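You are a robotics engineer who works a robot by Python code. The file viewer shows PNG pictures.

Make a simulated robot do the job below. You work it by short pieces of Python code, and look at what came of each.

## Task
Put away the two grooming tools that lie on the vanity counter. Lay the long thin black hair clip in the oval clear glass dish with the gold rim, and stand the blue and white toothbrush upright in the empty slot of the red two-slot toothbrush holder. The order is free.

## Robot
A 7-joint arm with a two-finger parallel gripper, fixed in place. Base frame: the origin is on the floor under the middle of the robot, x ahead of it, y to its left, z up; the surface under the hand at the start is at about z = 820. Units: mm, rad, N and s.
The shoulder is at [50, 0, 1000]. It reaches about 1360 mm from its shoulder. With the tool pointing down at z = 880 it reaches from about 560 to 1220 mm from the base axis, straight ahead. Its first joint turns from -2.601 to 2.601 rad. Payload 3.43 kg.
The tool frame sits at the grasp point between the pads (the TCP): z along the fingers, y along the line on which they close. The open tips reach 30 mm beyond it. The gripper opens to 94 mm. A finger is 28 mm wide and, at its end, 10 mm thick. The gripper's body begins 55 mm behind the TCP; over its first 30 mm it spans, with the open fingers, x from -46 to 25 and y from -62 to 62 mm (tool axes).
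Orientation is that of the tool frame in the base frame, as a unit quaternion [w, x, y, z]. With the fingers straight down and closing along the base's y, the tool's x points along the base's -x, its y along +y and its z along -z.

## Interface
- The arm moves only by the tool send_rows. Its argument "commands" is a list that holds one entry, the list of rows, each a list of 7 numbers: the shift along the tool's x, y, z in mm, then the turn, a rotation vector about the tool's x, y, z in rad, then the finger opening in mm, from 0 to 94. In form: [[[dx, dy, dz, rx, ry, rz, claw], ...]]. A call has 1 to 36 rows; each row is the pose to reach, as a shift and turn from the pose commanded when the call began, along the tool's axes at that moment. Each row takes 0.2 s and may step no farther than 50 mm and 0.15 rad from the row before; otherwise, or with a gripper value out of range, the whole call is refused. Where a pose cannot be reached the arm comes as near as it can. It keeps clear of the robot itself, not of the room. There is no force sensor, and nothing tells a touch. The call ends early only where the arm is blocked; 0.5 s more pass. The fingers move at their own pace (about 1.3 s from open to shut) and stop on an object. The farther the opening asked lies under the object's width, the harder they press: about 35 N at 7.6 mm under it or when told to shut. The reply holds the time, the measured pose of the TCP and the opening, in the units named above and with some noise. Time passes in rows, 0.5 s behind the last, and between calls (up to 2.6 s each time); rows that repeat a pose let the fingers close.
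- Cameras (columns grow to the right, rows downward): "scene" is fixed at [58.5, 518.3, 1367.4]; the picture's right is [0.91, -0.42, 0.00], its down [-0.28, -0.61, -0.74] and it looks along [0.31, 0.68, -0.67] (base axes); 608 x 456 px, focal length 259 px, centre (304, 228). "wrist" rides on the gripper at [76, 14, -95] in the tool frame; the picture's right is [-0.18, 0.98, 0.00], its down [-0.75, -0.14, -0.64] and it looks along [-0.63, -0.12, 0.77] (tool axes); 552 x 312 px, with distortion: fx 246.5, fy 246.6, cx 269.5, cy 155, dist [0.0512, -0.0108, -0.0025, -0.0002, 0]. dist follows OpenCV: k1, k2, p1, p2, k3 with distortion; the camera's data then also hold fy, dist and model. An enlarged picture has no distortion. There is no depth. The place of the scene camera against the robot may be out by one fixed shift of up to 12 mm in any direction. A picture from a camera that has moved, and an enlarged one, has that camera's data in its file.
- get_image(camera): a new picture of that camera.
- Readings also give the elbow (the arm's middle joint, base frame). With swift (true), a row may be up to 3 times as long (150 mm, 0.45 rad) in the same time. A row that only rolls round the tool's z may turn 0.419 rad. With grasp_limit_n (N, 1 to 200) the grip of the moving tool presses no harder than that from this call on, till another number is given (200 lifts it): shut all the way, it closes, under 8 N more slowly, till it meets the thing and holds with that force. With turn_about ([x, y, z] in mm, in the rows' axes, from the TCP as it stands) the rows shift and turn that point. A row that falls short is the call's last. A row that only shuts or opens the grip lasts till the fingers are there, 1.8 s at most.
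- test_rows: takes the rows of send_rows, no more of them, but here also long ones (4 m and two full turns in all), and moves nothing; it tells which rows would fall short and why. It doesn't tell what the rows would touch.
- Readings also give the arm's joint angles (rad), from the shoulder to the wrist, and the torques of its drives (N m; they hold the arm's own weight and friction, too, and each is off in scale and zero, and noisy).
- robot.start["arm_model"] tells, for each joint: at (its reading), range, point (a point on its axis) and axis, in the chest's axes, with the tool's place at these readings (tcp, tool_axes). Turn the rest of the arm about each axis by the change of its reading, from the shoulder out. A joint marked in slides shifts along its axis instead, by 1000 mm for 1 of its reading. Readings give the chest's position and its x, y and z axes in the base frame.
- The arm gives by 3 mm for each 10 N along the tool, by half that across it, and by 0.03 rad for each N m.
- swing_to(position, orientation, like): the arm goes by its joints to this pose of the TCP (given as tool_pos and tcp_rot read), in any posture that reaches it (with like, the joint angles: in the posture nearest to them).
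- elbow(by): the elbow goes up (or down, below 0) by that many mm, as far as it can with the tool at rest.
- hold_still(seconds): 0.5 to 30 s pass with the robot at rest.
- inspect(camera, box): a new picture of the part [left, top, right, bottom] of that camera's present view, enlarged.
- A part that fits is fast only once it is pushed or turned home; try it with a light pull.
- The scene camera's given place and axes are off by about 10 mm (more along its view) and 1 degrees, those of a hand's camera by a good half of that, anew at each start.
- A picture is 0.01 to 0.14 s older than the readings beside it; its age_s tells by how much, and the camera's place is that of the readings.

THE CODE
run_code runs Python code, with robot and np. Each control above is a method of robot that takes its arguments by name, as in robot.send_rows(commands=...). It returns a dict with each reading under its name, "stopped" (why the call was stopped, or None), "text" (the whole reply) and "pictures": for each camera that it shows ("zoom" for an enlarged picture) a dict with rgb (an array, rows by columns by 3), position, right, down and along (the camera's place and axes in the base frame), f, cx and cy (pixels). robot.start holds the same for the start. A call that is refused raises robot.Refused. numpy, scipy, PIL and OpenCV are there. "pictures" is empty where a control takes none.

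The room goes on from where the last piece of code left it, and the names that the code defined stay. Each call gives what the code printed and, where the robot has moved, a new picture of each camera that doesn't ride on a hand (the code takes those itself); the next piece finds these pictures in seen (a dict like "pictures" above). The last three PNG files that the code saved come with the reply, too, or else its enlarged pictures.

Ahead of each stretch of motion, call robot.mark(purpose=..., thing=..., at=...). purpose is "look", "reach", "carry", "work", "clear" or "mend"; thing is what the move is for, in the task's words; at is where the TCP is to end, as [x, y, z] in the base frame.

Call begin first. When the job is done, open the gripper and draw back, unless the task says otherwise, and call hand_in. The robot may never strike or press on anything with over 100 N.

Request:
begin()

```text
The code runs in /workdir/runs/start0.
clock: 0.0
tool_pos: [543.0, 824.2, 1137.4]
tcp_rot: [0.0, 0.0, 1.0, 0.0]
gripper_width: 93.8
joint angles: [-1.03, 1.908, 0.223, 0.295, 0.0, -1.908, 1.03]
joint torques: [-0.7, 32.55, 9.55, 12.0, 0.03, 0.06, 0.21]
elbow: [494.0, 743.9, 1305.0]
chest position: [-0.0, 0.8, 1000.6]
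chest axes: [[1.0, 0.0004, 0.0], [-0.0004, 1.0, 0.0], [0.0, 0.0, 1.0]]
at 0 s; pictures: scene
```

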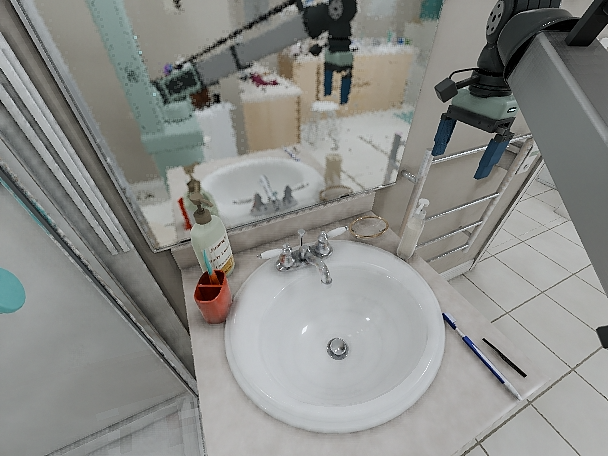

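```python
import json
from PIL import Image
print({k:(v if k!='pictures' else None) for k,v in robot.start.items()})
for k,p in robot.start['pictures'].items():
    print(k,{a:b for a,b in p.items() if a!='rgb'})
def save(p,name,s=1):
    im=Image.fromarray(p['rgb']); 
    if s!=1: im=im.resize((int(im.width*s),int(im.height*s)),Image.LANCZOS)
    im.save(name)
Z={}
for n,b in dict(tools=[430,295,550,415],holder=[170,200,280,330],dish=[335,195,435,270]).items():
    r=robot.inspect(camera='scene',box=b); Z[n]=r['pictures']['zoom']; save(Z[n],n+'.png'); print(n,Z[n]['rgb'].shape,{a:b for a,b in Z[n].items() if a!='rgb'})
```

```text
{'stopped': None, 'text': 'clock: 0.0\ntool_pos: [543.0, 824.2, 1137.4]\ntcp_rot: [0.0, 0.0, 1.0, 0.0]\ngripper_width: 93.8\njoint angles: [-1.03, 1.908, 0.223, 0.295, 0.0, -1.908, 1.03]\njoint torques: [-0.7, 32.55, 9.55, 12.0, 0.03, 0.06, 0.21]\nelbow: [494.0, 743.9, 1305.0]\nchest position: [-0.0, 0.8, 1000.6]\nchest axes: [[1.0, 0.0004, 0.0], [-0.0004, 1.0, 0.0], [0.0, 0.0, 1.0]]', 'clock': 0.0, 'tool_pos': [543.0, 824.2, 1137.4], 'tcp_rot': [0.0, 0.0, 1.0, 0.0], 'gripper_width': 93.8, 'joint angles': [-1.03, 1.908, 0.223, 0.295, 0.0, -1.908, 1.03], 'joint torques': [-0.7, 32.55, 9.55, 12.0, 0.03, 0.06, 0.21], 'elbow': [494.0, 743.9, 1305.0], 'chest position': [-0.0, 0.8, 1000.6], 'chest axes': [[1.0, 0.0004, 0.0], [-0.0004, 1.0, 0.0], [0.0, 0.0, 1.0]], 'pictures': None, 'arm_model': {'at': [-1.02992, 1.90817, 0.22358, 0.29496, 0.0, -1.90817, 1.0294], 'range': [[-2.56563, 2.56563], [0.66323, 2.40855], [0.0, 0.33161], [0.0, 0.33161], [-2.86234, 2.86234], [-2.00713, 2.00713], [-3.00197, 3.00197]], 'point': [[50.0, 0.0, -130.0], [50.0, 0.0, 0.0], [343.3, 488.2, 199.8], [496.3, 743.0, 304.1], [496.3, 743.0, 304.1], [544.9, 823.9, 337.2], [544.9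, 823.9, 272.2]], 'axis': [[0.0, 0.0, -1.0], [0.8572, -0.5149, 0.0], [0.4859, 0.8089, 0.3311], [0.4859, 0.8089, 0.3311], [0.4859, 0.8089, 0.3311], [0.8572, -0.5149, 0.0], [0.0001, 0.0, -1.0]], 'slides': [False, False, True, True, False, False, False], 'tcp': [544.9, 823.9, 137.2], 'tool_axes': [[-1.0, -0.0004, -0.0001], [-0.0004, 1.0, 0.0], [0.0001, 0.0, -1.0]]}}
scene {'position': array([  58.5,  518.3, 1367.4]), 'right': array([ 0.9076, -0.4197,  0.    ]), 'down': array([-0.2806, -0.6068, -0.7437]), 'along': array([ 0.3121,  0.675 , -0.6686]), 'f': 259.4, 'cx': 304.0, 'cy': 228.0, 'age_s': 0.046}
wrist {'position': array([ 468. ,  838.4, 1231.9]), 'right': array([ 1.824e-01,  9.833e-01, -1.000e-04]), 'down': array([ 0.7533, -0.1397,  0.6428]), 'along': array([ 0.6319, -0.1174, -0.7661]), 'f': 246.5, 'cx': 269.5, 'cy': 155.0, 'fy': 246.6, 'dist': array([ 0.0512, -0.0108, -0.0025, -0.0002,  0.    ]), 'model': 'radial', 'age_s': 0.046}
tools (456, 608, 3) {'position': array([  58.5,  518.3, 1367.4]), 'right': array([ 0.9076, -0.4197,  0.    ]), 'down': array([-0.2806, -0.6068, -0.7437]), 'along': array([ 0.3121,  0.675 , -0.6686]), 'f': 985.8, 'cx': -402.8, 'cy': -254.6, 'age_s': 0.046}
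holder (456, 608, 3) {'position': array([  58.5,  518.3, 1367.4]), 'right': array([ 0.9076, -0.4197,  0.    ]), 'down': array([-0.2806, -0.6068, -0.7437]), 'along': array([ 0.3121,  0.675 , -0.6686]), 'f': 910.0, 'cx': 581.1, 'cy': 98.2, 'age_s': 0.046}
dish (456, 608, 3) {'position': array([  58.5,  518.3, 1367.4]), 'right': array([ 0.9076, -0.4197,  0.    ]), 'down': array([-0.2806, -0.6068, -0.7437]), 'along': array([ 0.3121,  0.675 , -0.6686]), 'f': 1577.3, 'cx': -188.5, 'cy': 200.6, 'age_s': 0.046}
at 0 s; pictures: tools.png, holder.png, dish.png
```

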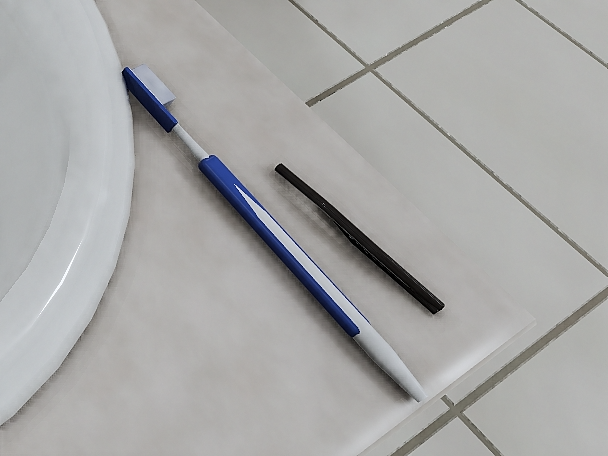

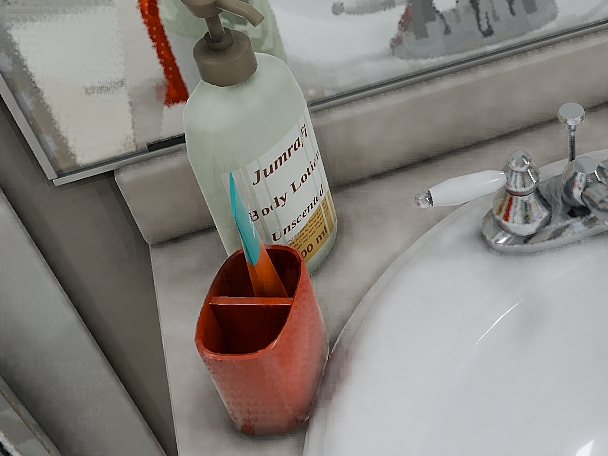

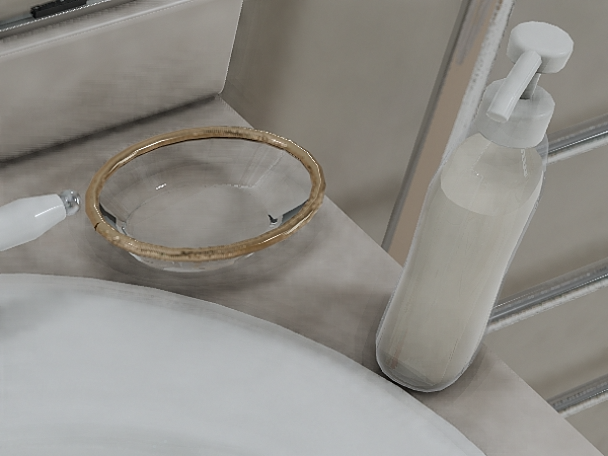

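```python
import cv2
from scipy.spatial.transform import Rotation as Rot
W0=robot.get_image(camera='wrist')['pictures']['wrist']; save(W0,'w0.png',2)
S0=robot.start['pictures']['scene']; save(S0,'s0.png',2)
def ray(p,u,v):
    if 'dist' in p and p['dist'] is not None:
        K=np.array([[p['f'],0,p['cx']],[0,p.get('fy',p['f']),p['cy']],[0,0,1]])
        x,y=cv2.undistortPoints(np.array([[[u,v]]],float),K,np.array(p['dist']))[0,0]
    else:
        x=(u-p['cx'])/p['f'];y=(v-p['cy'])/p['f']
    d=x*np.array(p['right'])+y*np.array(p['down'])+np.array(p['along'])
    return np.array(p['position'],float),d/np.linalg.norm(d)
def atz(p,u,v,z):
    o,d=ray(p,u,v); return o+d*(z-o[2])/d[2]
def proj(p,X):
    X=np.array(X,float)-p['position']; c=np.array([X@p['right'],X@p['down'],X@p['along']])
    if 'dist' in p and p['dist'] is not None:
        K=np.array([[p['f'],0,p['cx']],[0,p.get('fy',p['f']),p['cy']],[0,0,1]])
        return cv2.projectPoints(c[None],np.zeros(3),np.zeros(3),K,np.array(p['dist']))[0][0,0]
    return np.array([p['cx']+p['f']*c[0]/c[2],p['cy']+p['f']*c[1]/c[2]])
def tri(obs):
    A=np.zeros((3,3));b=np.zeros(3);rs=[]
    for p,u,v in obs:
        o,d=ray(p,u,v);M=np.eye(3)-np.outer(d,d);A+=M;b+=M@o;rs.append((o,M))
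    X=np.linalg.solve(A,b)
    return X,[round(float(np.linalg.norm(M@(X-o))),1) for o,M in rs]
np.set_printoptions(precision=1,suppress=True)
for n,(u,v) in dict(head=(127,70),tail=(421,400),c1=(278,167),c2=(440,308),corner=(537,322)).items(): print(n,atz(Z['tools'],u,v,825))
for n,(u,v) in dict(l=(86,205),r=(325,185),f=(200,130),n=(200,258)).items(): print(n,atz(Z['dish'],u,v,850))
print(atz(Z['holder'],245,328,920),atz(Z['holder'],275,435,820))
```

```text
head [478.6 666.5 825. ]
tail [471.1 481.6 825. ]
c1 [508.7 587.4 825. ]
c2 [519.  503.4 825. ]
corner [556.5 479.  825. ]
l [420.5 981.4 850. ]
r [536.1 944.2 850. ]
f [ 505. 1006.  850.]
n [449.3 927.  850. ]
[  9.4 871.9 920. ] [  2.2 861.4 820. ]
at 0 s; pictures: w0.png, s0.png
```

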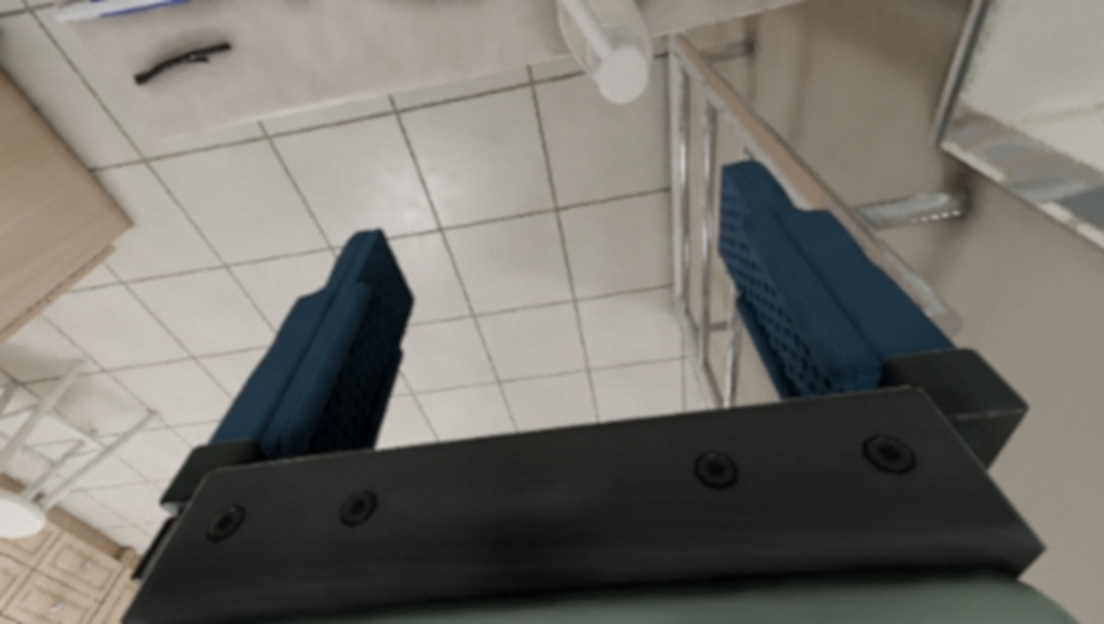

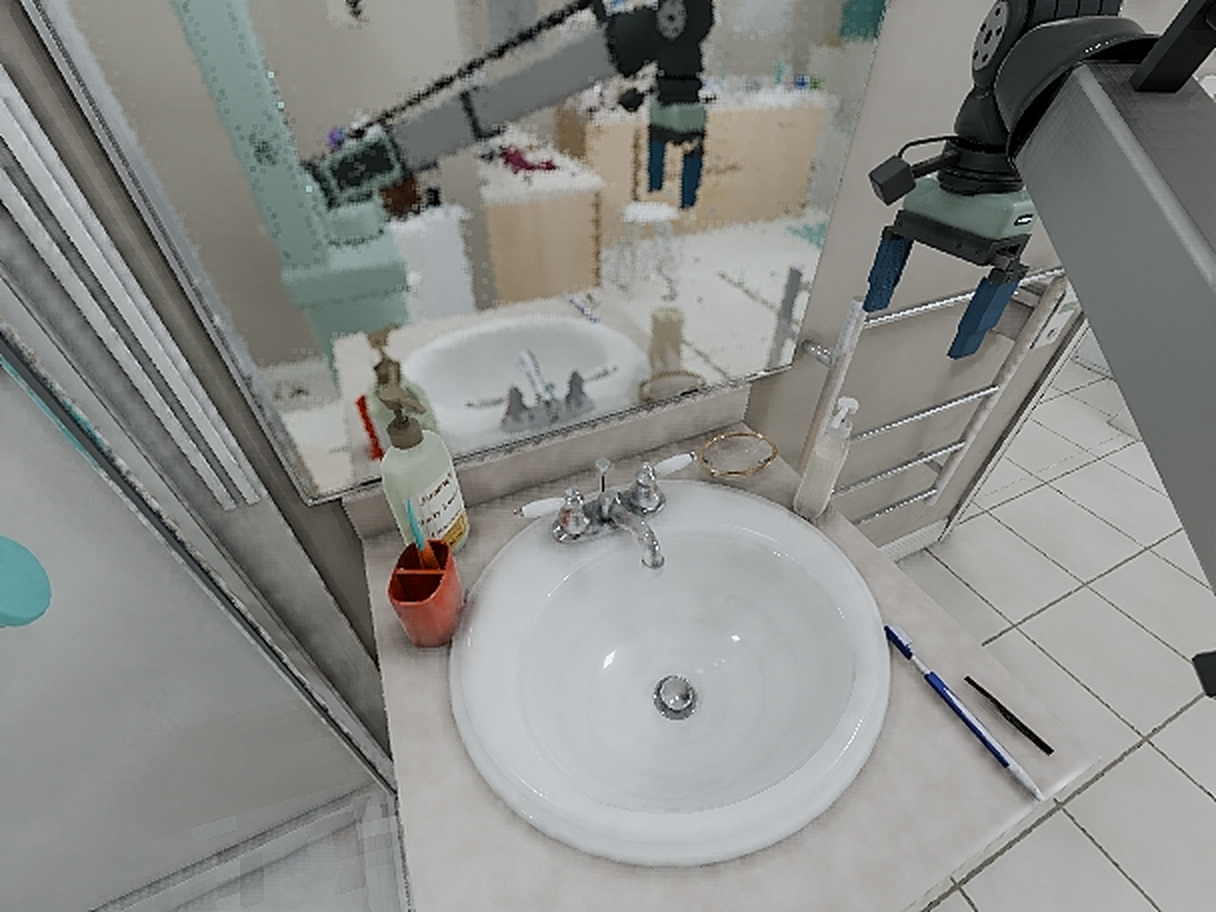

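```python
def zoom(cam,b,n):
    p=robot.inspect(camera=cam,box=b)['pictures']['zoom']; save(p,n+'.png'); return p
Z['wclip']=zoom('wrist',[10,0,150,80],'wclip')
Z['fing']=zoom('scene',[415,85,535,190],'fing')
Z['clip']=zoom('scene',[465,320,545,390],'clip')
for y in (-57,-47,47,57):
  for x in (-14,14):
    print(x,y,proj(Z['fing'],[543+x,824.2+y,1107.4]),proj(W0,[543+x,824.2+y,1107.4])*2)
print({a:b for a,b in Z['wclip'].items() if a!='rgb'})
```

```text
-14 -57 [305.  414.2] [332.8 225.2]
14 -57 [349.5 400.1] [372.3 300.4]
-14 -47 [285.3 403.2] [366.2 219.8]
14 -47 [329.6 389.5] [402.  296.1]
-14 47 [123.6 313. ] [705.3 161.5]
14 47 [165.4 302.1] [701.9 250.8]
-14 57 [108.6 304.6] [745.4 154.2]
14 57 [150.1 294. ] [736.9 245.4]
{'position': array([ 468. ,  838.4, 1231.9]), 'right': array([ 0.2,  1. , -0. ]), 'down': array([ 0.8, -0.1,  0.6]), 'along': array([ 0.6, -0.1, -0.8]), 'f': 981.3, 'cx': 1000.9, 'cy': 597.2, 'age_s': 0.046}
at 0 s; pictures: wclip.png, fing.png, clip.png
```

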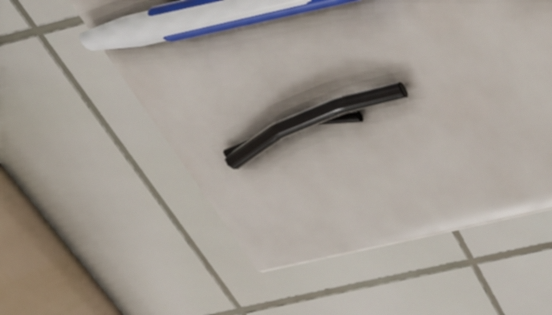

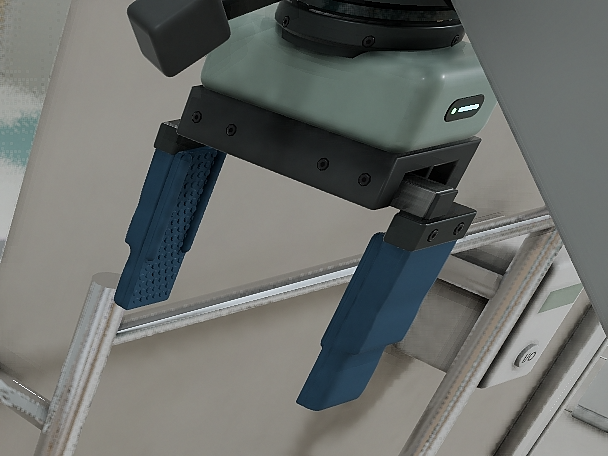

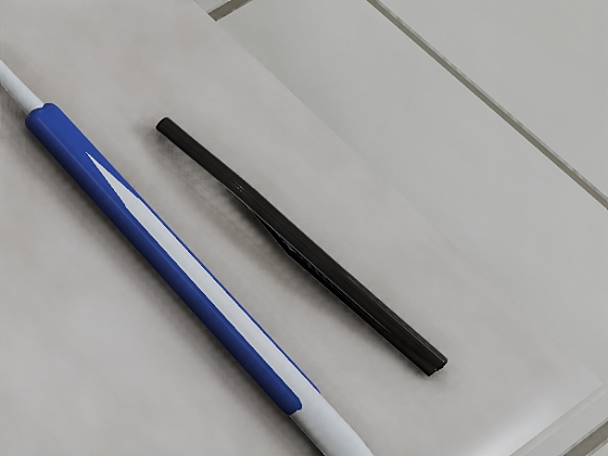

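```python
print('clip far',tri([(Z['wclip'],405,90),(Z['clip'],163,124)]))
print('clip near',tri([(Z['wclip'],231,162),(Z['clip'],442,362)]))
print('tail',tri([(Z['wclip'],82,40),(Z['tools'],421,400)]))
print('corner',tri([(Z['wclip'],261,270),(Z['tools'],537,322)]))
Z['wb']=zoom('wrist',[260,0,400,80],'wb')
Z['fing2']=zoom('scene',[425,130,505,190],'fing2')
Z['back']=zoom('scene',[310,150,450,270],'back')
```

```text
clip far (array([519.8, 590. , 809.8]), [1.7, 1.7])
clip near (array([531.5, 504.3, 809.6]), [1.9, 1.9])
tail (array([480.8, 481.1, 811.3]), [0.7, 0.7])
corner (array([576.8, 478.4, 800.2]), [2.2, 2.2])
at 0 s; pictures: wb.png, fing2.png, back.png
```

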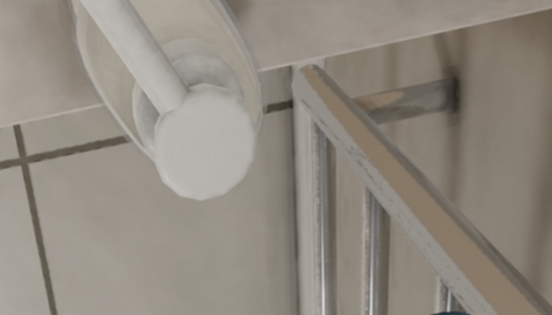

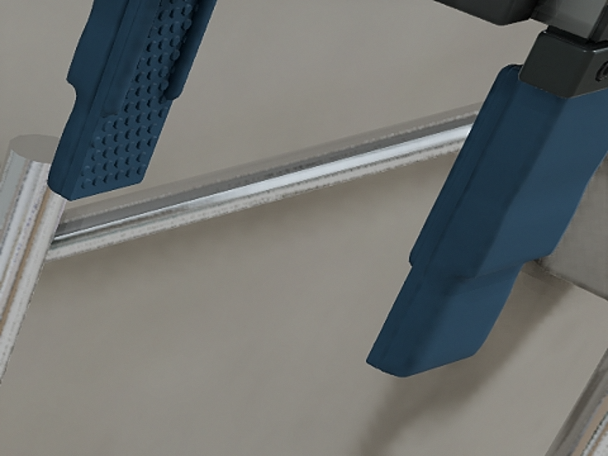

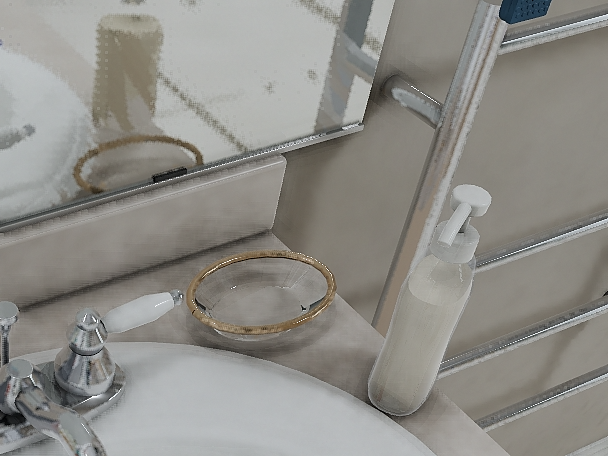

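```python
Z['wl']=zoom('wrist',[140,100,240,180],'wl')
Z['wr']=zoom('wrist',[330,65,430,145],'wr')
from scipy.spatial.transform import Slerp
def Rq(q): return Rot.from_quat([q[1],q[2],q[3],q[0]])
def Rxz(x,z):
    z=np.array(z,float);z/=np.linalg.norm(z);x=np.array(x,float);x-=z*(x@z);x/=np.linalg.norm(x)
    return Rot.from_matrix(np.c_[x,np.cross(z,x),z])
def Rdown(deg): return Rxz([np.cos(np.radians(deg)),np.sin(np.radians(deg)),0],[0,0,-1])
CMD=dict(p=np.array(robot.start['tool_pos']),R=Rq(robot.start['tcp_rot']),g=94.0)
def rows_of(poses,base=None):
    b=base or CMD
    return [[*map(float,b['R'].inv().apply(np.array(p)-b['p'])),*map(float,(b['R'].inv()*R).as_rotvec()),float(g)] for p,R,g in poses]
def test(poses):
    r=robot.test_rows(commands=[rows_of(poses)]); print(r['text'])
Rh=Rxz([0,0,1],[-0.6,0.8,0])
test([([522,546,950],Rdown(-84),36),([522,546,850],Rdown(-84),36),([490,700,1020],Rdown(-130),36),([478,965,1000],Rdown(180),36),([478,965,865],Rdown(180),36),([478,965,1000],Rdown(180),36),([478,700,1000],Rdown(120),36),([478,600,850],Rdown(88),36),([478,600,1000],Rdown(88),36),([250,750,1080],Rxz([-0.3,0.7,0.7],[-0.3,0.7,-0.7]),36),([9,872,1080],Rh,36),([9,872,950],Rh,36)])
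```

```text
every row is in reach
at 0 s; pictures: scene, wl.png, wr.png
```

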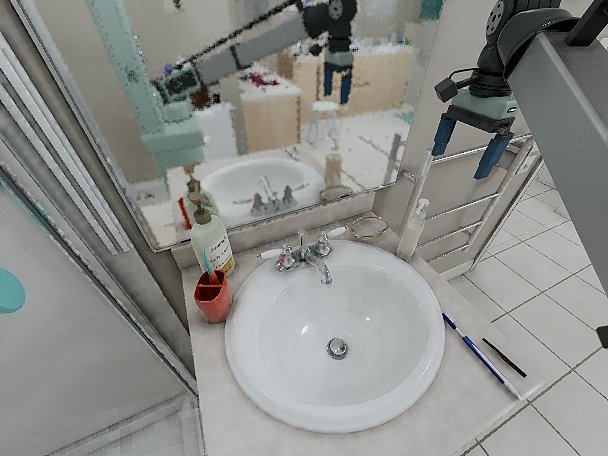

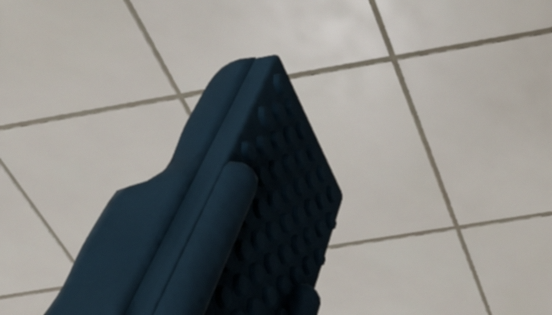

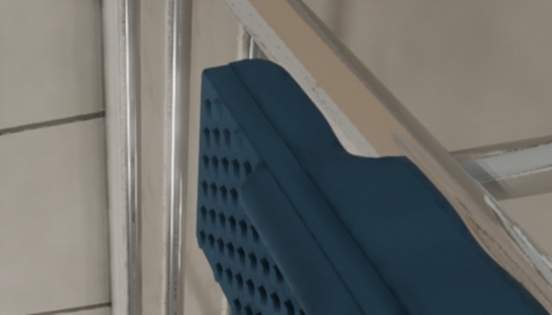

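```python
from scipy.interpolate import CubicSpline, PchipInterpolator
LOG=[]
def plan(wps,v=38.,w=0.125,nmin=3,gfrac=(0,0.8)):
    """smooth path from CMD through waypoints [(p,R,g)], eased"""
    P=[CMD['p']]+[np.array(a[0],float) for a in wps]; Rs=[CMD['R']]+[a[1] for a in wps]; G=[CMD['g']]+[a[2] for a in wps]
    d=[max(np.linalg.norm(P[i+1]-P[i])/v,(Rs[i].inv()*Rs[i+1]).magnitude()/w,1e-3) for i in range(len(wps))]
    t=np.r_[0,np.cumsum(d)]
    sp=PchipInterpolator(t,np.array(P)) if len(P)>2 else (lambda s:np.array([P[0]+(P[1]-P[0])*x/t[-1] for x in s]))
    sl=Slerp(t,Rot.concatenate(Rs))
    n=max(nmin,int(np.ceil(t[-1]))+2)
    while True:
        k=np.arange(n)+0.5; vel=np.minimum(1,np.minimum(k,n-k)/2.5); s=np.cumsum(vel)/vel.sum()*t[-1]; s[-1]=t[-1]; s=np.minimum(s,t[-1])
        pp=sp(s); rr=sl(s); gg=np.interp(s,t,G)
        dp=np.linalg.norm(np.diff(np.vstack([P[0],pp]),axis=0),axis=1).max()
        ra=Rot.concatenate([Rs[0],rr]); dr=(ra[:-1].inv()*ra[1:]).magnitude().max()
        if dp<=min(48,v*1.2) and dr<=min(0.145,w*1.15): break
        n+=1
    return [(pp[i],rr[i],gg[i]) for i in range(n)]
def send(poses,**kw):
    r=robot.send_rows(commands=[rows_of(poses)],**kw)
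    CMD.update(p=np.array(poses[-1][0],float),R=poses[-1][1],g=float(poses[-1][2]))
    LOG.append(r); print(r['text']); print('stopped',r['stopped'],'cmd',CMD['p'],'n',len(poses),'rot err',np.round((CMD['R'].inv()*Rq(r['tcp_rot'])).as_rotvec()*1000,1))
    return r
def wpic(n):
    r=robot.get_image(camera='wrist'); p=r['pictures']['wrist']; save(p,n+'.png',2); Z[n]=p; p['tp']=np.array(r.get('tool_pos',LOG[-1]['tool_pos'])); p['tR']=Rq(r.get('tcp_rot',LOG[-1]['tcp_rot'])); return p
robot.mark(purpose='reach',thing='black hair clip',at=[524,548,845])
ps=plan([([524,548,935],Rdown(-82),36)])
r=send(ps)
wpic('w1')
```

```text
clock: 3.6
tool_pos: [525.0, 546.4, 934.8]
tcp_rot: [0.0, 0.756, -0.655, -0.003]
gripper_width: 35.9
joint angles: [-0.853, 1.756, 0.086, 0.152, 0.005, -1.754, -0.857]
joint torques: [-0.65, 24.18, 4.16, 7.98, -0.14, -0.06, 0.28]
elbow: [459.6, 473.3, 1116.9]
joints allow a turn about the tool's z of: [3.84, -2.094]
chest position: [-0.0, 0.8, 1000.6]
chest axes: [[1.0, 0.0, 0.0], [0.0, 1.0, 0.0], [0.0, 0.0, 1.0]]
stopped None cmd [524. 548. 935.] n 16 rot err [-3.9 -4.5 -3.3]
at 4 s; pictures: scene, w1.png
```

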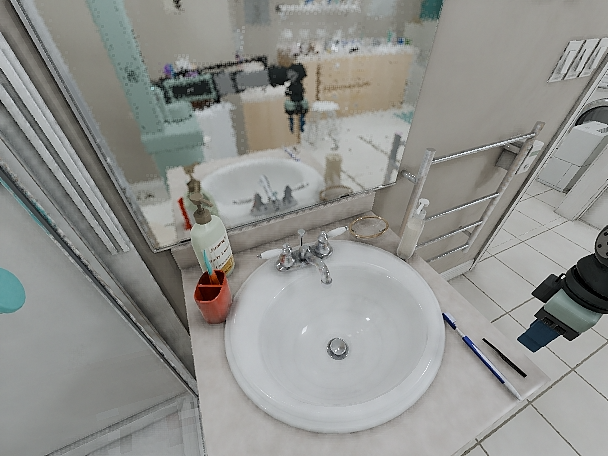

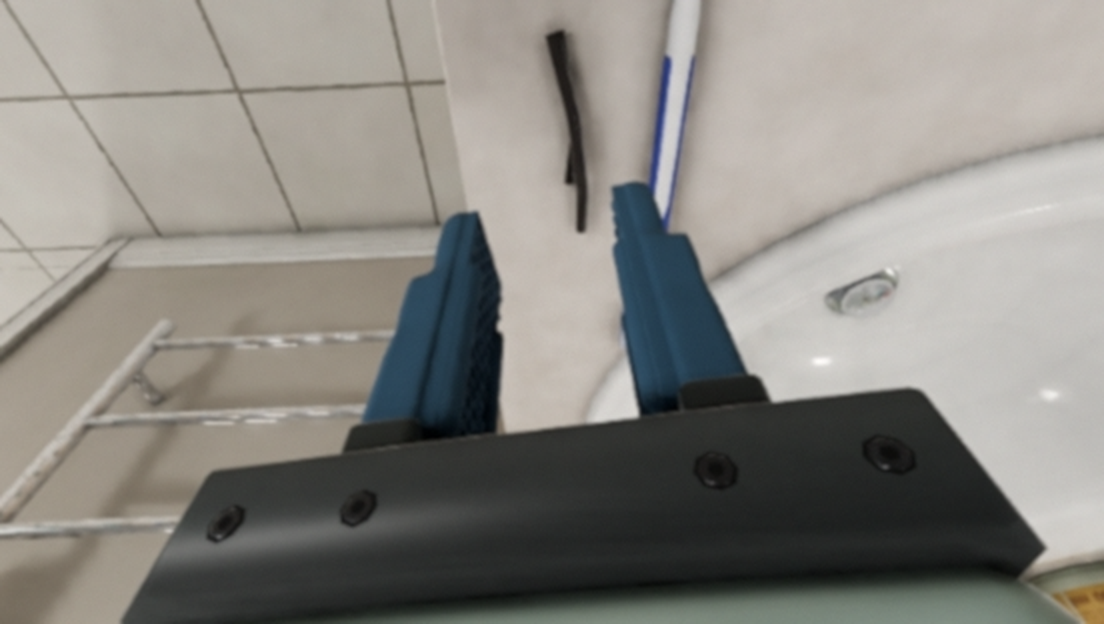

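```python
Z['w1c']=zoom('wrist',[220,0,400,130],'w1c')
Z['s1f']=zoom('scene',[500,300,580,360],'s1f')
Z['w1f']=zoom('wrist',[205,80,355,180],'w1f')
print(Z['w1'].keys(), robot.get_image(camera='wrist').keys())
print(Z['w1']['position'],Z['w1c']['position'],Z['w1']['tp'])
```

```text
dict_keys(['position', 'right', 'down', 'along', 'f', 'cx', 'cy', 'fy', 'dist', 'model', 'age_s', 'rgb', 'tp', 'tR']) dict_keys(['stopped', 'text', 'taken', 'pictures'])
[ 522.7  468.9 1029.6] [ 522.7  468.9 1029.6] [525.  546.4 934.8]
at 4 s; pictures: w1c.png, s1f.png, w1f.png
```

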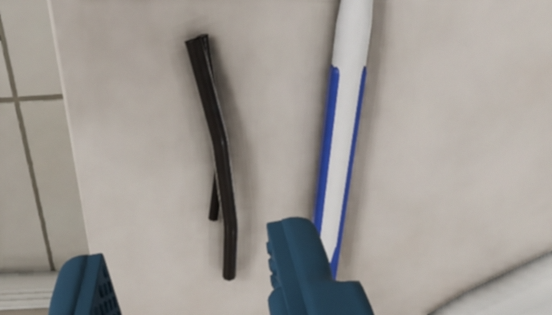

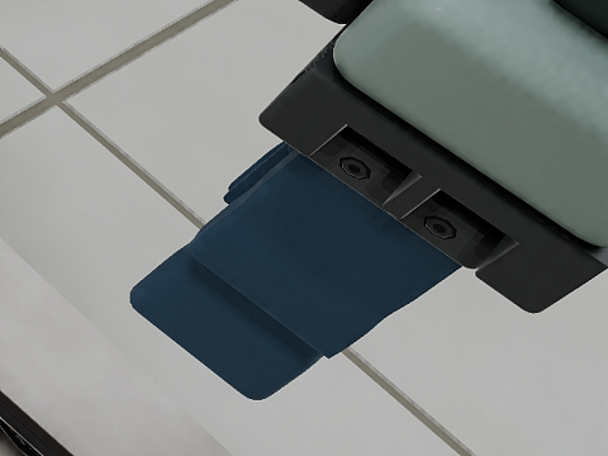

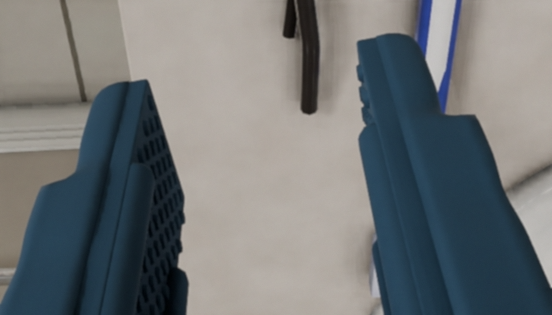

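```python
from scipy.optimize import least_squares
st=robot.start
T0=(np.array(st['tool_pos']),Rq(st['tcp_rot'])); T1=(Z['w1']['tp'],Z['w1']['tR'])
Z['w0']=W0; Z['s0']=S0
CAM={}  # name -> (kind, tool pose)
for n in ['w0','wclip','wb','wl','wr']: CAM[n]=('w',T0)
for n in ['w1','w1c','w1f']: CAM[n]=('w',T1)
for n in ['s0','tools','holder','dish','fing','fing2','clip','back']: CAM[n]=('s',T0)
CAM['s1f']=('s',T1)
def corr(n,x):
    p=dict(Z[n]);k,T=CAM[n]
    if k=='s': dp=x[0:3]; dR=Rot.from_rotvec(x[3:6]/1000)
    else: dp=T[1].apply(x[6:9]); dR=Rot.from_rotvec(T[1].apply(x[9:12])/1000)
    p['position']=np.array(p['position'])+dp
    for a in('right','down','along'): p[a]=dR.apply(p[a])
    return p
FO=[('wl',1,-46.9,277,55,.5),('wl',-1,-46.9,342,197,.5),('wr',1,46.9,203,70,.5),('wr',-1,46.9,198,245,.7),('w1f',1,-18,147,80,.5),('w1f',-1,-18,184,205,1),('w1f',1,18,358,42,.5),
    ('fing2',1,46.9,67,200,.6),('fing2',-1,46.9,143,183,.6),('fing2',1,-46.9,366,363,.6),('s1f',-1,27,127,300,1),('s1f',1,27,258,403,1)]
PO={'cfar':[('wclip',405,90),('clip',163,124),('w1c',229,276)],
    'cnear':[('wclip',231,162),('clip',442,362),('w1c',196,41)],
    'prong':[('wclip',362,117),('w1c',213,218)],
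    'blueL':[('wclip',148,12),('w1c',366,67),('clip',300,405)],
    'blueR':[('wclip',165,39),('w1c',335,68)],
    'tail':[('wclip',82,40),('tools',421,400)],
    'corner':[('wclip',261,270),('tools',537,322)],
    'pump':[('wb',205,143),('dish',540,38)]}
def BA(verbose=True):
    names=list(PO); X0=[tri([(Z[n],u,v) for n,u,v in PO[k]])[0] for k in names]
    def res(x):
        C={n:corr(n,x) for n in CAM}; r=[]
        r+=list(x[0:3]/8)+list(x[3:6]/12)+list(x[6:9]/4)+list(x[9:12]/7)+[(x[12]-13)/1.5,(x[13]-30)/0.7,x[14]/0.7]
        for n,sx,y,u,v,s in FO:
            T=CAM[n][1];X=T[0]+T[1].apply([sx*x[12],y+np.sign(y)*x[14],x[13]]); sc=C[n]['f']/250
            r+=list((proj(C[n],X)-[u,v])/sc/s)
        for i,k in enumerate(names):
            for n,u,v in PO[k]:
                r+=list((proj(C[n],x[15+3*i:18+3*i])-[u,v])/(C[n]['f']/250)/0.6)
        return np.array(r)
    x0=np.r_[np.zeros(12),13,30,0,np.ravel(X0)]
    s=least_squares(res,x0,loss='soft_l1'); sd=np.sqrt(np.diag(np.linalg.inv(s.jac.T@s.jac)))
    global XB,PT
    XB=s.x; PT={k:s.x[15+3*i:18+3*i] for i,k in enumerate(names)}
    if verbose:
        print('cal',s.x[:15],'\nsd',sd[:15]); 
        for i,k in enumerate(names): print(k,PT[k],sd[15+3*i:18+3*i])
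        print(np.round(s.fun,1))
BA()
```

```text
cal [ 4.4  4.2 -4.5  3.   1.4 -0.2  2.4 -2.1 -0.4  4.   0.4 10.5 14.1 30.
  0.9] 
sd [3.9 4.8 4.1 5.2 8.1 6.2 1.2 0.7 1.6 3.3 4.3 3.9 0.3 0.7 0.5]
cfar [512.4 593.1 821. ] [0.6 0.7 1.7]
cnear [522.5 509.6 821.5] [0.5 0.7 2.1]
prong [518.1 569.5 818.5] [0.6 0.8 1.8]
blueL [470.6 518.9 825.6] [0.8 0.8 1.8]
blueR [479.8 518.6 825.3] [0.8 0.8 2. ]
tail [473.4 487.2 823.1] [1.1 1.2 2.2]
corner [566.4 484.2 812.4] [1.1 1.3 2.7]
pump [533.7 859.9 996.7] [1.1 0.8 2.5]
[ 0.5  0.5 -0.6  0.3  0.1 -0.   0.6 -0.5 -0.1  0.6  0.1  1.5  0.8 -0.
  1.3 -2.  -1.4 -0.7  1.  -0.7 -0.3 -1.2 -0.8  3.7  0.7  2.1 -0.6  3.1
  0.8  0.4  0.3  0.1 -0.3 -0.7 -0.  -0.2 -0.1 -0.1  0.   0.   0.   0.
 -0.4  0.1 -0.2 -0.4 -0.2 -0.4 -0.1 -0.3 -0.   0.   0.   0.  -0.  -0.2
  0.  -0.2  0.2 -0.1  0.6  0.3  0.5  0.4 -0.   0.3 -0.7  1.  -0.2 -0.1
  0.3 -0.2  0.1  0.1 -0.1  0.4  0.1]
at 4 s; pictures: none, as the robot has not moved
```

```python
ps=plan([([516,550,872],Rdown(-83),28)],v=25)
r=send(ps)
wpic('w2'); T2=(Z['w2']['tp'],Z['w2']['tR']); CAM['w2']=('w',T2)
Z['w2c']=zoom('wrist',[200,20,380,170],'w2c'); CAM['w2c']=('w',T2)
Z['s2']=zoom('scene',[465,310,565,385],'s2'); CAM['s2']=('s',T2)
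for k in ['cfar','cnear','prong','blueL','blueR']: print(k,proj(corr('w2c',XB),PT[k]))
```

```text
clock: 5.1
tool_pos: [516.9, 550.3, 872.2]
tcp_rot: [-0.001, 0.749, -0.662, 0.003]
gripper_width: 28.0
joint angles: [-0.866, 1.67, 0.08, 0.145, -0.003, -1.669, -0.826]
joint torques: [-0.41, 24.65, 1.17, 5.65, 0.0, -0.03, 0.12]
elbow: [451.9, 472.9, 1062.0]
joints allow a turn about the tool's z of: [3.84, -2.094]
chest position: [-0.0, 0.8, 1000.6]
chest axes: [[1.0, 0.0, 0.0], [0.0, 1.0, 0.0], [0.0, 0.0, 1.0]]
stopped None cmd [516. 550. 872.] n 5 rot err [ 5.5  3.2 -1. ]
cfar [266.8 284.7]
cnear [218.   43.7]
prong [247.1 227.5]
blueL [418.5  71.3]
blueR [382.8  72.4]
at 5 s; pictures: scene, w2.png, w2c.png, s2.png
```

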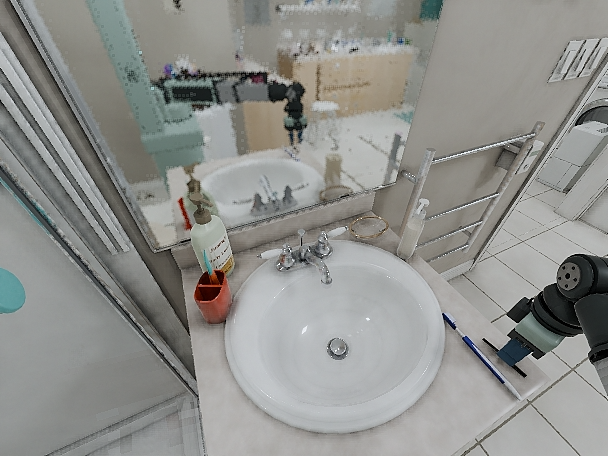

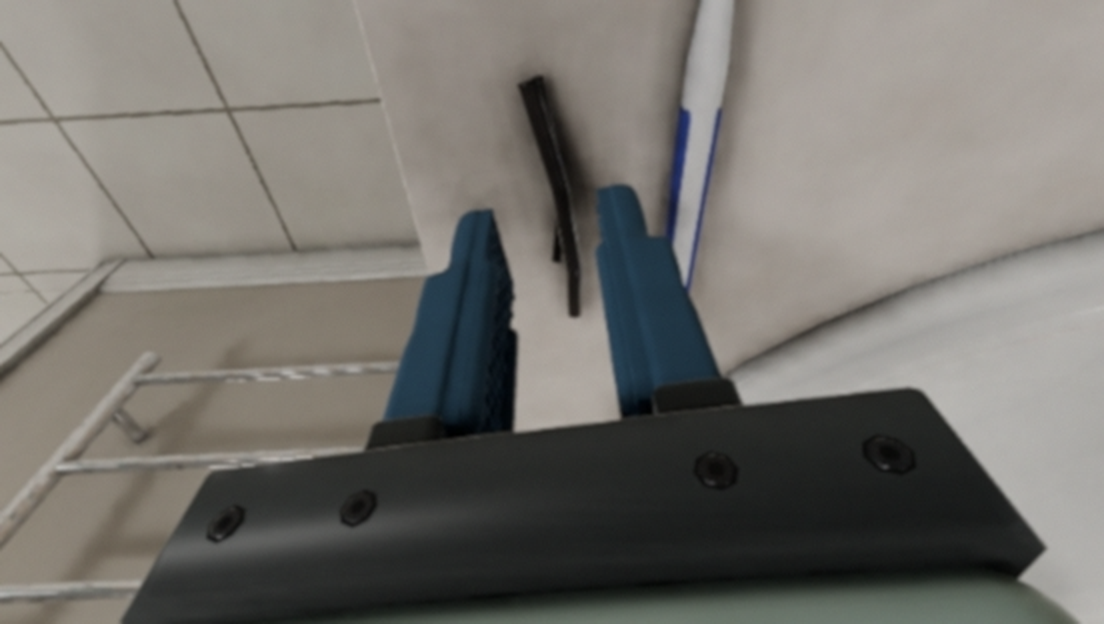

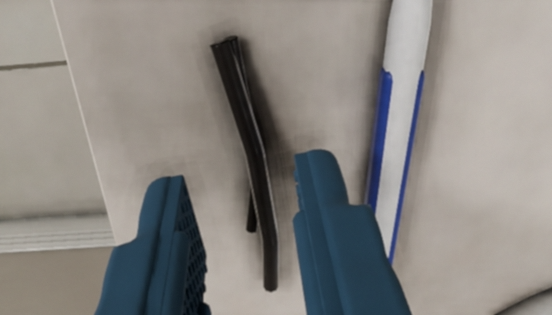

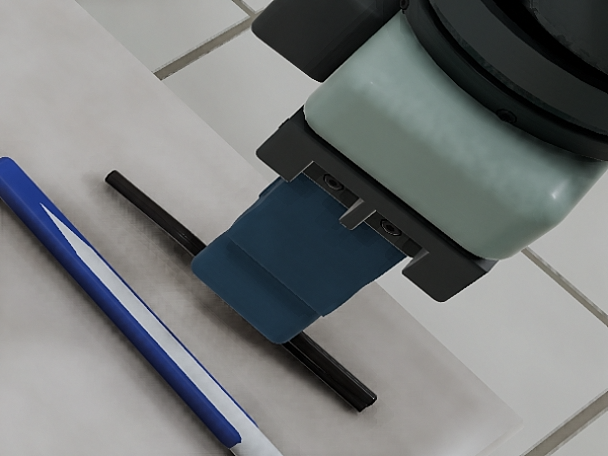

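```python
PO['cfar'].append(('w2c',270,287));PO['cnear'].append(('w2c',222,45));PO['prong'].append(('w2c',251,229));PO['blueL'].append(('w2c',423,72));PO['blueR'].append(('w2c',386,72))
FO+=[('s2',-1,23,188,270,1),('s2',1,23,279,348,1)]
BA()
```

```text
cal [ 4.9  4.1 -4.6  4.6  2.5 -0.5  2.6 -2.2 -0.5  2.3 -0.8 14.  14.1 30.
  1. ] 
sd [4.  4.8 4.  5.2 7.7 6.2 1.1 0.5 1.4 2.3 3.1 3.1 0.3 0.7 0.5]
cfar [511.8 593.7 821.3] [0.5 0.7 1.3]
cnear [521.7 510.  821. ] [0.5 0.6 1.5]
prong [517.4 570.  818.5] [0.5 0.7 1.4]
blueL [469.8 519.4 825.3] [0.7 0.6 1.4]
blueR [478.9 519.  824.5] [0.6 0.7 1.5]
tail [472.6 488.  823. ] [0.9 1.1 1.9]
corner [565.5 485.  812.6] [1.1 1.3 2.2]
pump [533.9 860.1 996.7] [1.1 0.7 2.5]
[ 0.6  0.5 -0.6  0.4  0.2 -0.   0.7 -0.5 -0.1  0.3 -0.1  2.   0.7  0.1
  1.4 -1.7 -0.7 -0.2  1.1 -0.5 -0.9 -0.8 -1.5  3.9  1.1  2.2 -0.7  3.5
  0.6  0.3  0.3 -0.  -0.2 -0.6  0.   0.2  0.1  0.3  0.2 -0.1 -1.4 -0.1
 -1.2 -0.2  0.   0.  -0.5  1.3  0.7 -0.7 -0.7 -0.3 -0.1 -0.4  0.4  0.9
  0.5 -1.  -0.2 -0.1 -0.1  1.4  0.6 -1.  -0.4 -0.6 -0.   1.1  0.5 -0.2
  1.  -1.5 -0.1  0.2  0.3  1.7 -0.2 -0.5  0.1  0.3 -0.6  0.7 -0.1 -0.1
  0.3 -0.3  0.1  0.1 -0.1  0.5  0.1]
at 5 s; pictures: none, as the robot has not moved
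```

```python
robot.mark(purpose='reach',thing='black hair clip',at=[514.5,551.5,850])
ps=plan([([514.5,551.5,850],Rdown(-83),28)],v=12)
ps.append((ps[-1][0],ps[-1][1],0))
r=send(ps,grasp_limit_n=15)
wpic('w3'); T3=(Z['w3']['tp'],Z['w3']['tR']); CAM['w3']=('w',T3)
Z['w3c']=zoom('wrist',[200,40,380,190],'w3c'); CAM['w3c']=('w',T3)
Z['s3']=zoom('scene',[465,310,565,385],'s3'); CAM['s3']=('s',T3)
```

```text
clock: 7.8
tool_pos: [516.3, 550.1, 849.5]
tcp_rot: [0.0, 0.749, -0.662, 0.002]
gripper_width: 10.3
joint angles: [-0.869, 1.641, 0.08, 0.143, -0.003, -1.639, -0.824]
joint torques: [-0.62, 24.63, 0.52, 4.48, -0.01, -0.02, 0.13]
elbow: [452.9, 475.4, 1046.5]
joints allow a turn about the tool's z of: [3.84, -2.094]
chest position: [-0.0, 0.8, 1000.6]
chest axes: [[1.0, 0.0, 0.0], [0.0, 1.0, 0.0], [0.0, 0.0, 1.0]]
stopped None cmd [514.5 551.5 850. ] n 5 rot err [ 2.7  3.  -1. ]
at 8 s; pictures: scene, w3.png, w3c.png, s3.png
```

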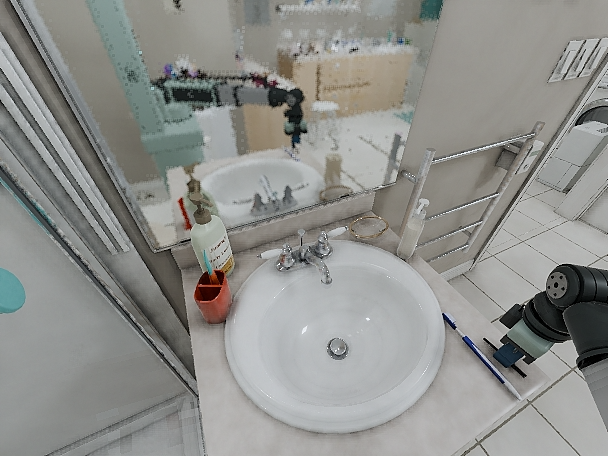

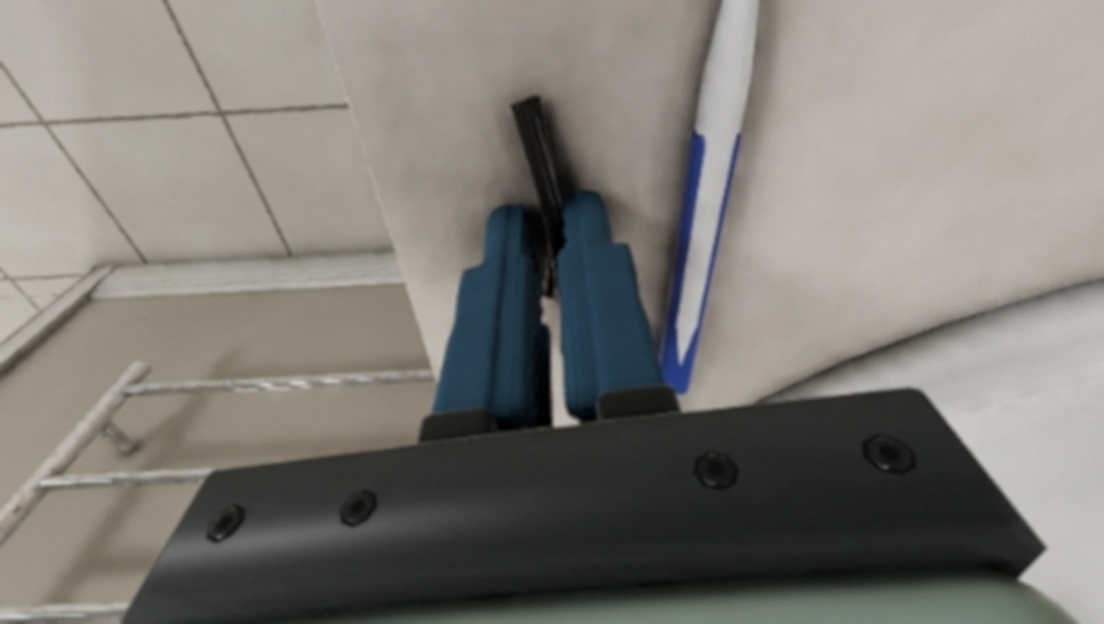

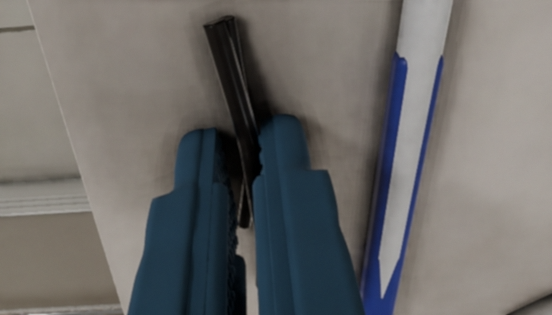

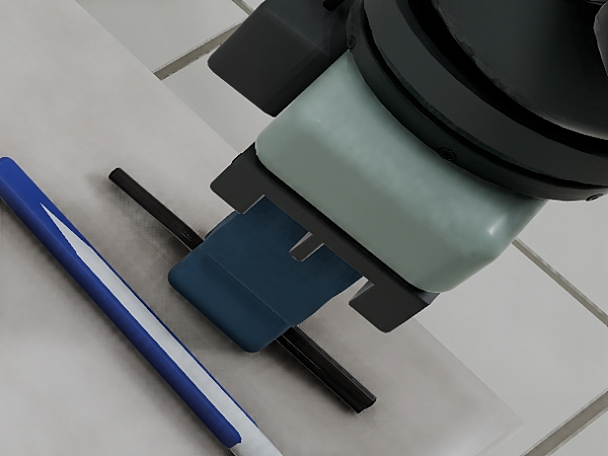

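```python
C=lambda n:corr(n,XB)
D=C('dish');B=C('back')
print('splash corner',atz(D,220,93,817.5),atz(D,0,165,817.5))
# top of splash: same x,y
o,d=ray(B,285,160); bc=atz(B,272,230,817.5); print(bc, o+d*(bc[1]-o[1])/d[1])
for y in (1040,1060,1080):
  for uv in [(363,127),(0,232),(388,82)]:
    o,d=ray(B,*uv); print(y,uv,o+d*(y-o[1])/d[1])
rim=[(92,203),(105,172),(140,148),(190,134),(240,132),(285,145),(312,166),(318,190),(300,218),(265,241),(220,252),(170,254),(125,243),(100,226)]
for z in (835,845,855):
    P=np.array([atz(D,u,v,z)[:2] for u,v in rim],np.float32); print(z,cv2.fitEllipse(P))
print('dish base front',atz(D,190,271,817.5))
print('bottle base',atz(D,415,391,817.5),atz(D,377,355,817.5),atz(D,470,365,817.5), 'nozzle',tri([(C('dish'),497,114),(C('w0'),283,0)]))
print('handle tip',[atz(D,75,200,z) for z in (870,890)])
for uv in [(0,470/2),(700/2,60/2)]: pass
Z['dish2']=zoom('scene',[342,205,398,250],'dish2'); CAM['dish2']=('s',T3)
Z['dish3']=zoom('scene',[305,165,400,250],'dish3'); CAM['dish3']=('s',T3)
```

```text
splash corner [ 563.2 1062.2  817.5] [ 420.5 1060.5  817.5]
[ 563.7 1060.6  817.5] [ 561.5 1060.6  893. ]
1040 (363, 127) [ 618.7 1040.   921.8]
1040 (0, 232) [ 288.8 1040.   921.3]
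1040 (388, 82) [ 632.8 1040.   960.3]
1060 (363, 127) [ 640.1 1060.   904.8]
1060 (0, 232) [ 297.5 1060.   904.2]
1060 (388, 82) [ 654.8 1060.   944.8]
1080 (363, 127) [ 661.6 1080.   887.8]
1080 (0, 232) [ 306.2 1080.   887.1]
1080 (388, 82) [ 676.8 1080.   929.2]
835 ((492.7602233886719, 981.9771118164062), (85.7120132446289, 123.81934356689453), 90.47761535644531)
845 ((484.6238708496094, 973.2697143554688), (84.08792877197266, 121.47318267822266), 90.47765350341797)
855 ((476.48748779296875, 964.5623168945312), (82.46383666992188, 119.12702178955078), 90.47767639160156)
dish base front [464.9 950.7 817.5]
bottle base [512.2 842.1 817.5] [511.2 867.1 817.5] [546.1 843.9 817.5] nozzle (array([502.6, 841.5, 982.1]), [2.4, 2.4])
handle tip [array([405.2, 971.8, 870. ]), array([391.3, 953.6, 890. ])]
at 8 s; pictures: dish2.png, dish3.png
```

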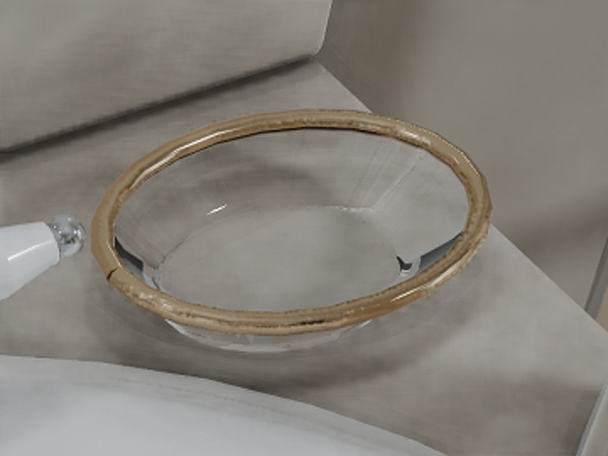

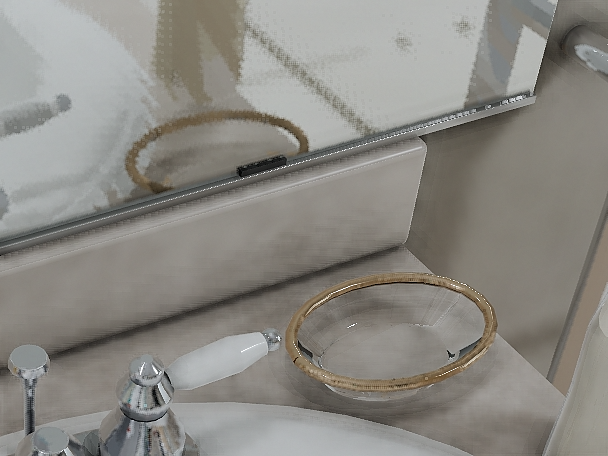

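```python
robot.mark(purpose='carry',thing='black hair clip',at=[485,974,860])
ps=plan([([512,554,895],Rdown(-83),0)],v=20)
r=send(ps)
wpic('w4'); T4=(Z['w4']['tp'],Z['w4']['tR']); CAM['w4']=('w',T4)
Z['w4c']=zoom('wrist',[200,30,380,180],'w4c'); CAM['w4c']=('w',T4)
Z['s4']=zoom('scene',[470,305,570,380],'s4'); CAM['s4']=('s',T4)
```

```text
clock: 9.3
tool_pos: [513.5, 554.5, 895.1]
tcp_rot: [0.0, 0.749, -0.662, 0.002]
gripper_width: 10.2
joint angles: [-0.874, 1.702, 0.082, 0.145, -0.003, -1.702, -0.819]
joint torques: [-1.06, 24.29, 2.61, 6.42, -0.09, -0.06, 0.28]
elbow: [451.2, 475.4, 1083.2]
joints allow a turn about the tool's z of: [3.84, -2.094]
chest position: [-0.0, 0.8, 1000.6]
chest axes: [[1.0, 0.0, 0.0], [0.0, 1.0, 0.0], [0.0, 0.0, 1.0]]
stopped None cmd [512. 554. 895.] n 5 rot err [ 2.7  3.  -1. ]
at 9 s; pictures: scene, w4.png, w4c.png, s4.png
```

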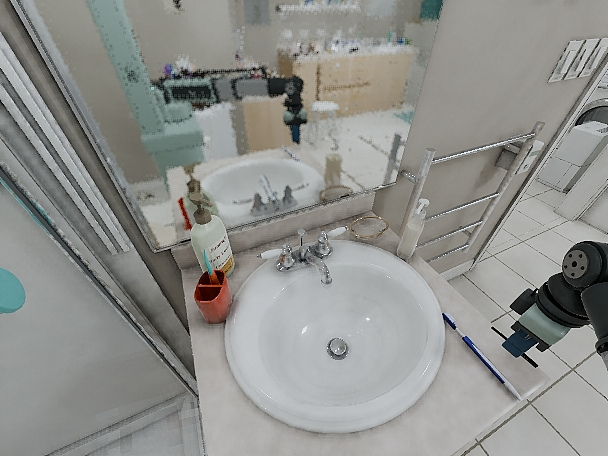

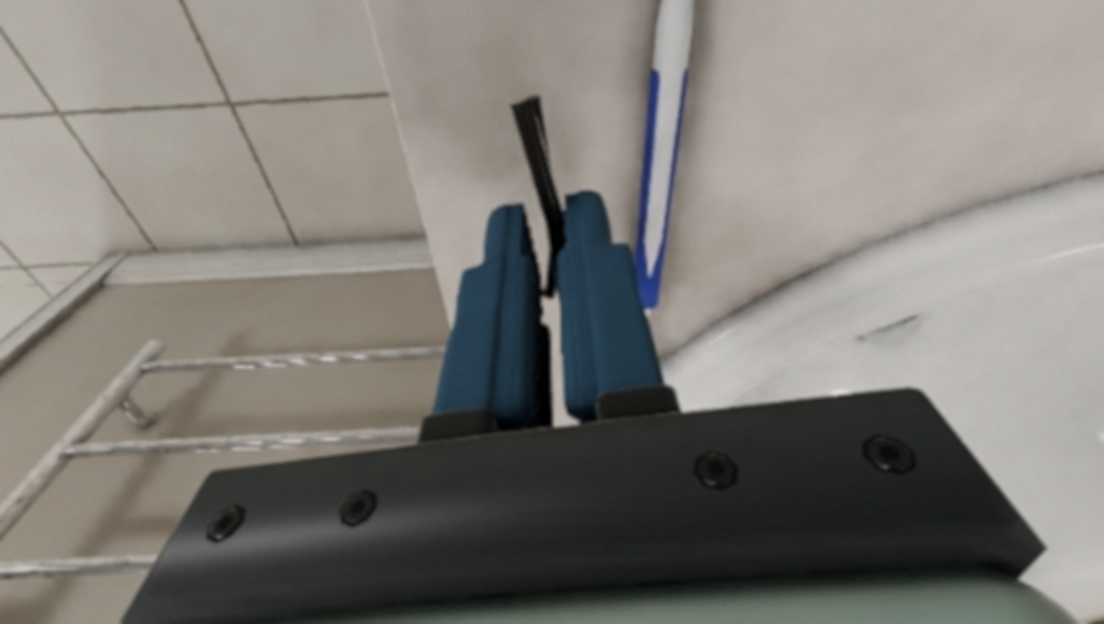

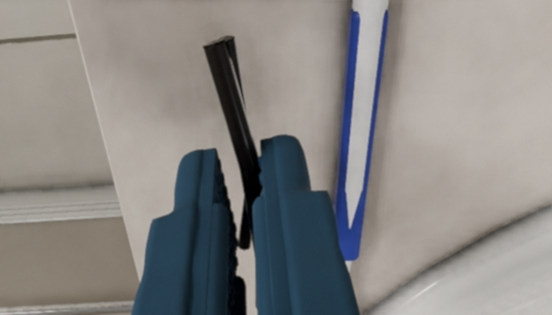

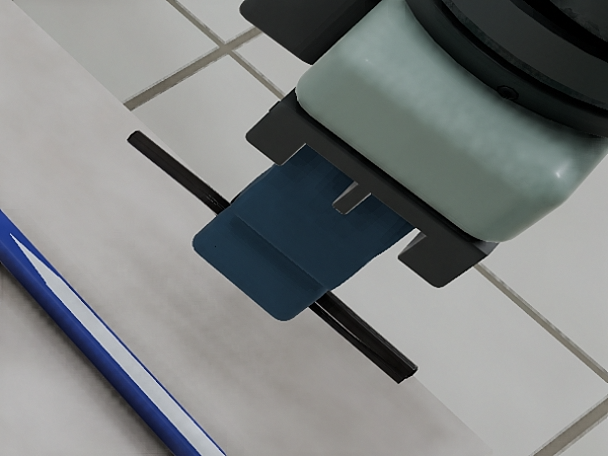

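```python
ps=plan([([475,670,965],Rdown(-110),0),([428,850,990],Rdown(-150),0),([478,966,955],Rdown(180),0)],v=38)
test(ps)
r=send(ps)
wpic('w5'); T5=(Z['w5']['tp'],Z['w5']['tR']); CAM['w5']=('w',T5)
Z['w5c']=zoom('wrist',[180,0,380,150],'w5c'); CAM['w5c']=('w',T5)
Z['s5']=zoom('scene',[310,110,470,270],'s5'); CAM['s5']=('s',T5)
```

```text
every row is in reach
clock: 12.7
tool_pos: [478.8, 966.8, 953.9]
tcp_rot: [-0.001, 0.001, 1.0, 0.0]
gripper_width: 10.2
joint angles: [-1.152, 1.716, 0.257, 0.312, 0.002, -1.716, 1.154]
joint torques: [-0.32, 37.18, 2.51, 6.42, -0.02, 0.06, 0.23]
elbow: [440.2, 876.1, 1139.5]
joints allow a turn about the tool's z of: [1.745, -4.014]
chest position: [-0.0, 0.8, 1000.6]
chest axes: [[1.0, 0.0, 0.0], [0.0, 1.0, 0.0], [0.0, 0.0, 1.0]]
stopped None cmd [478. 966. 955.] n 16 rot err [0. 2. 2.]
at 13 s; pictures: scene, w5.png, w5c.png, s5.png
```

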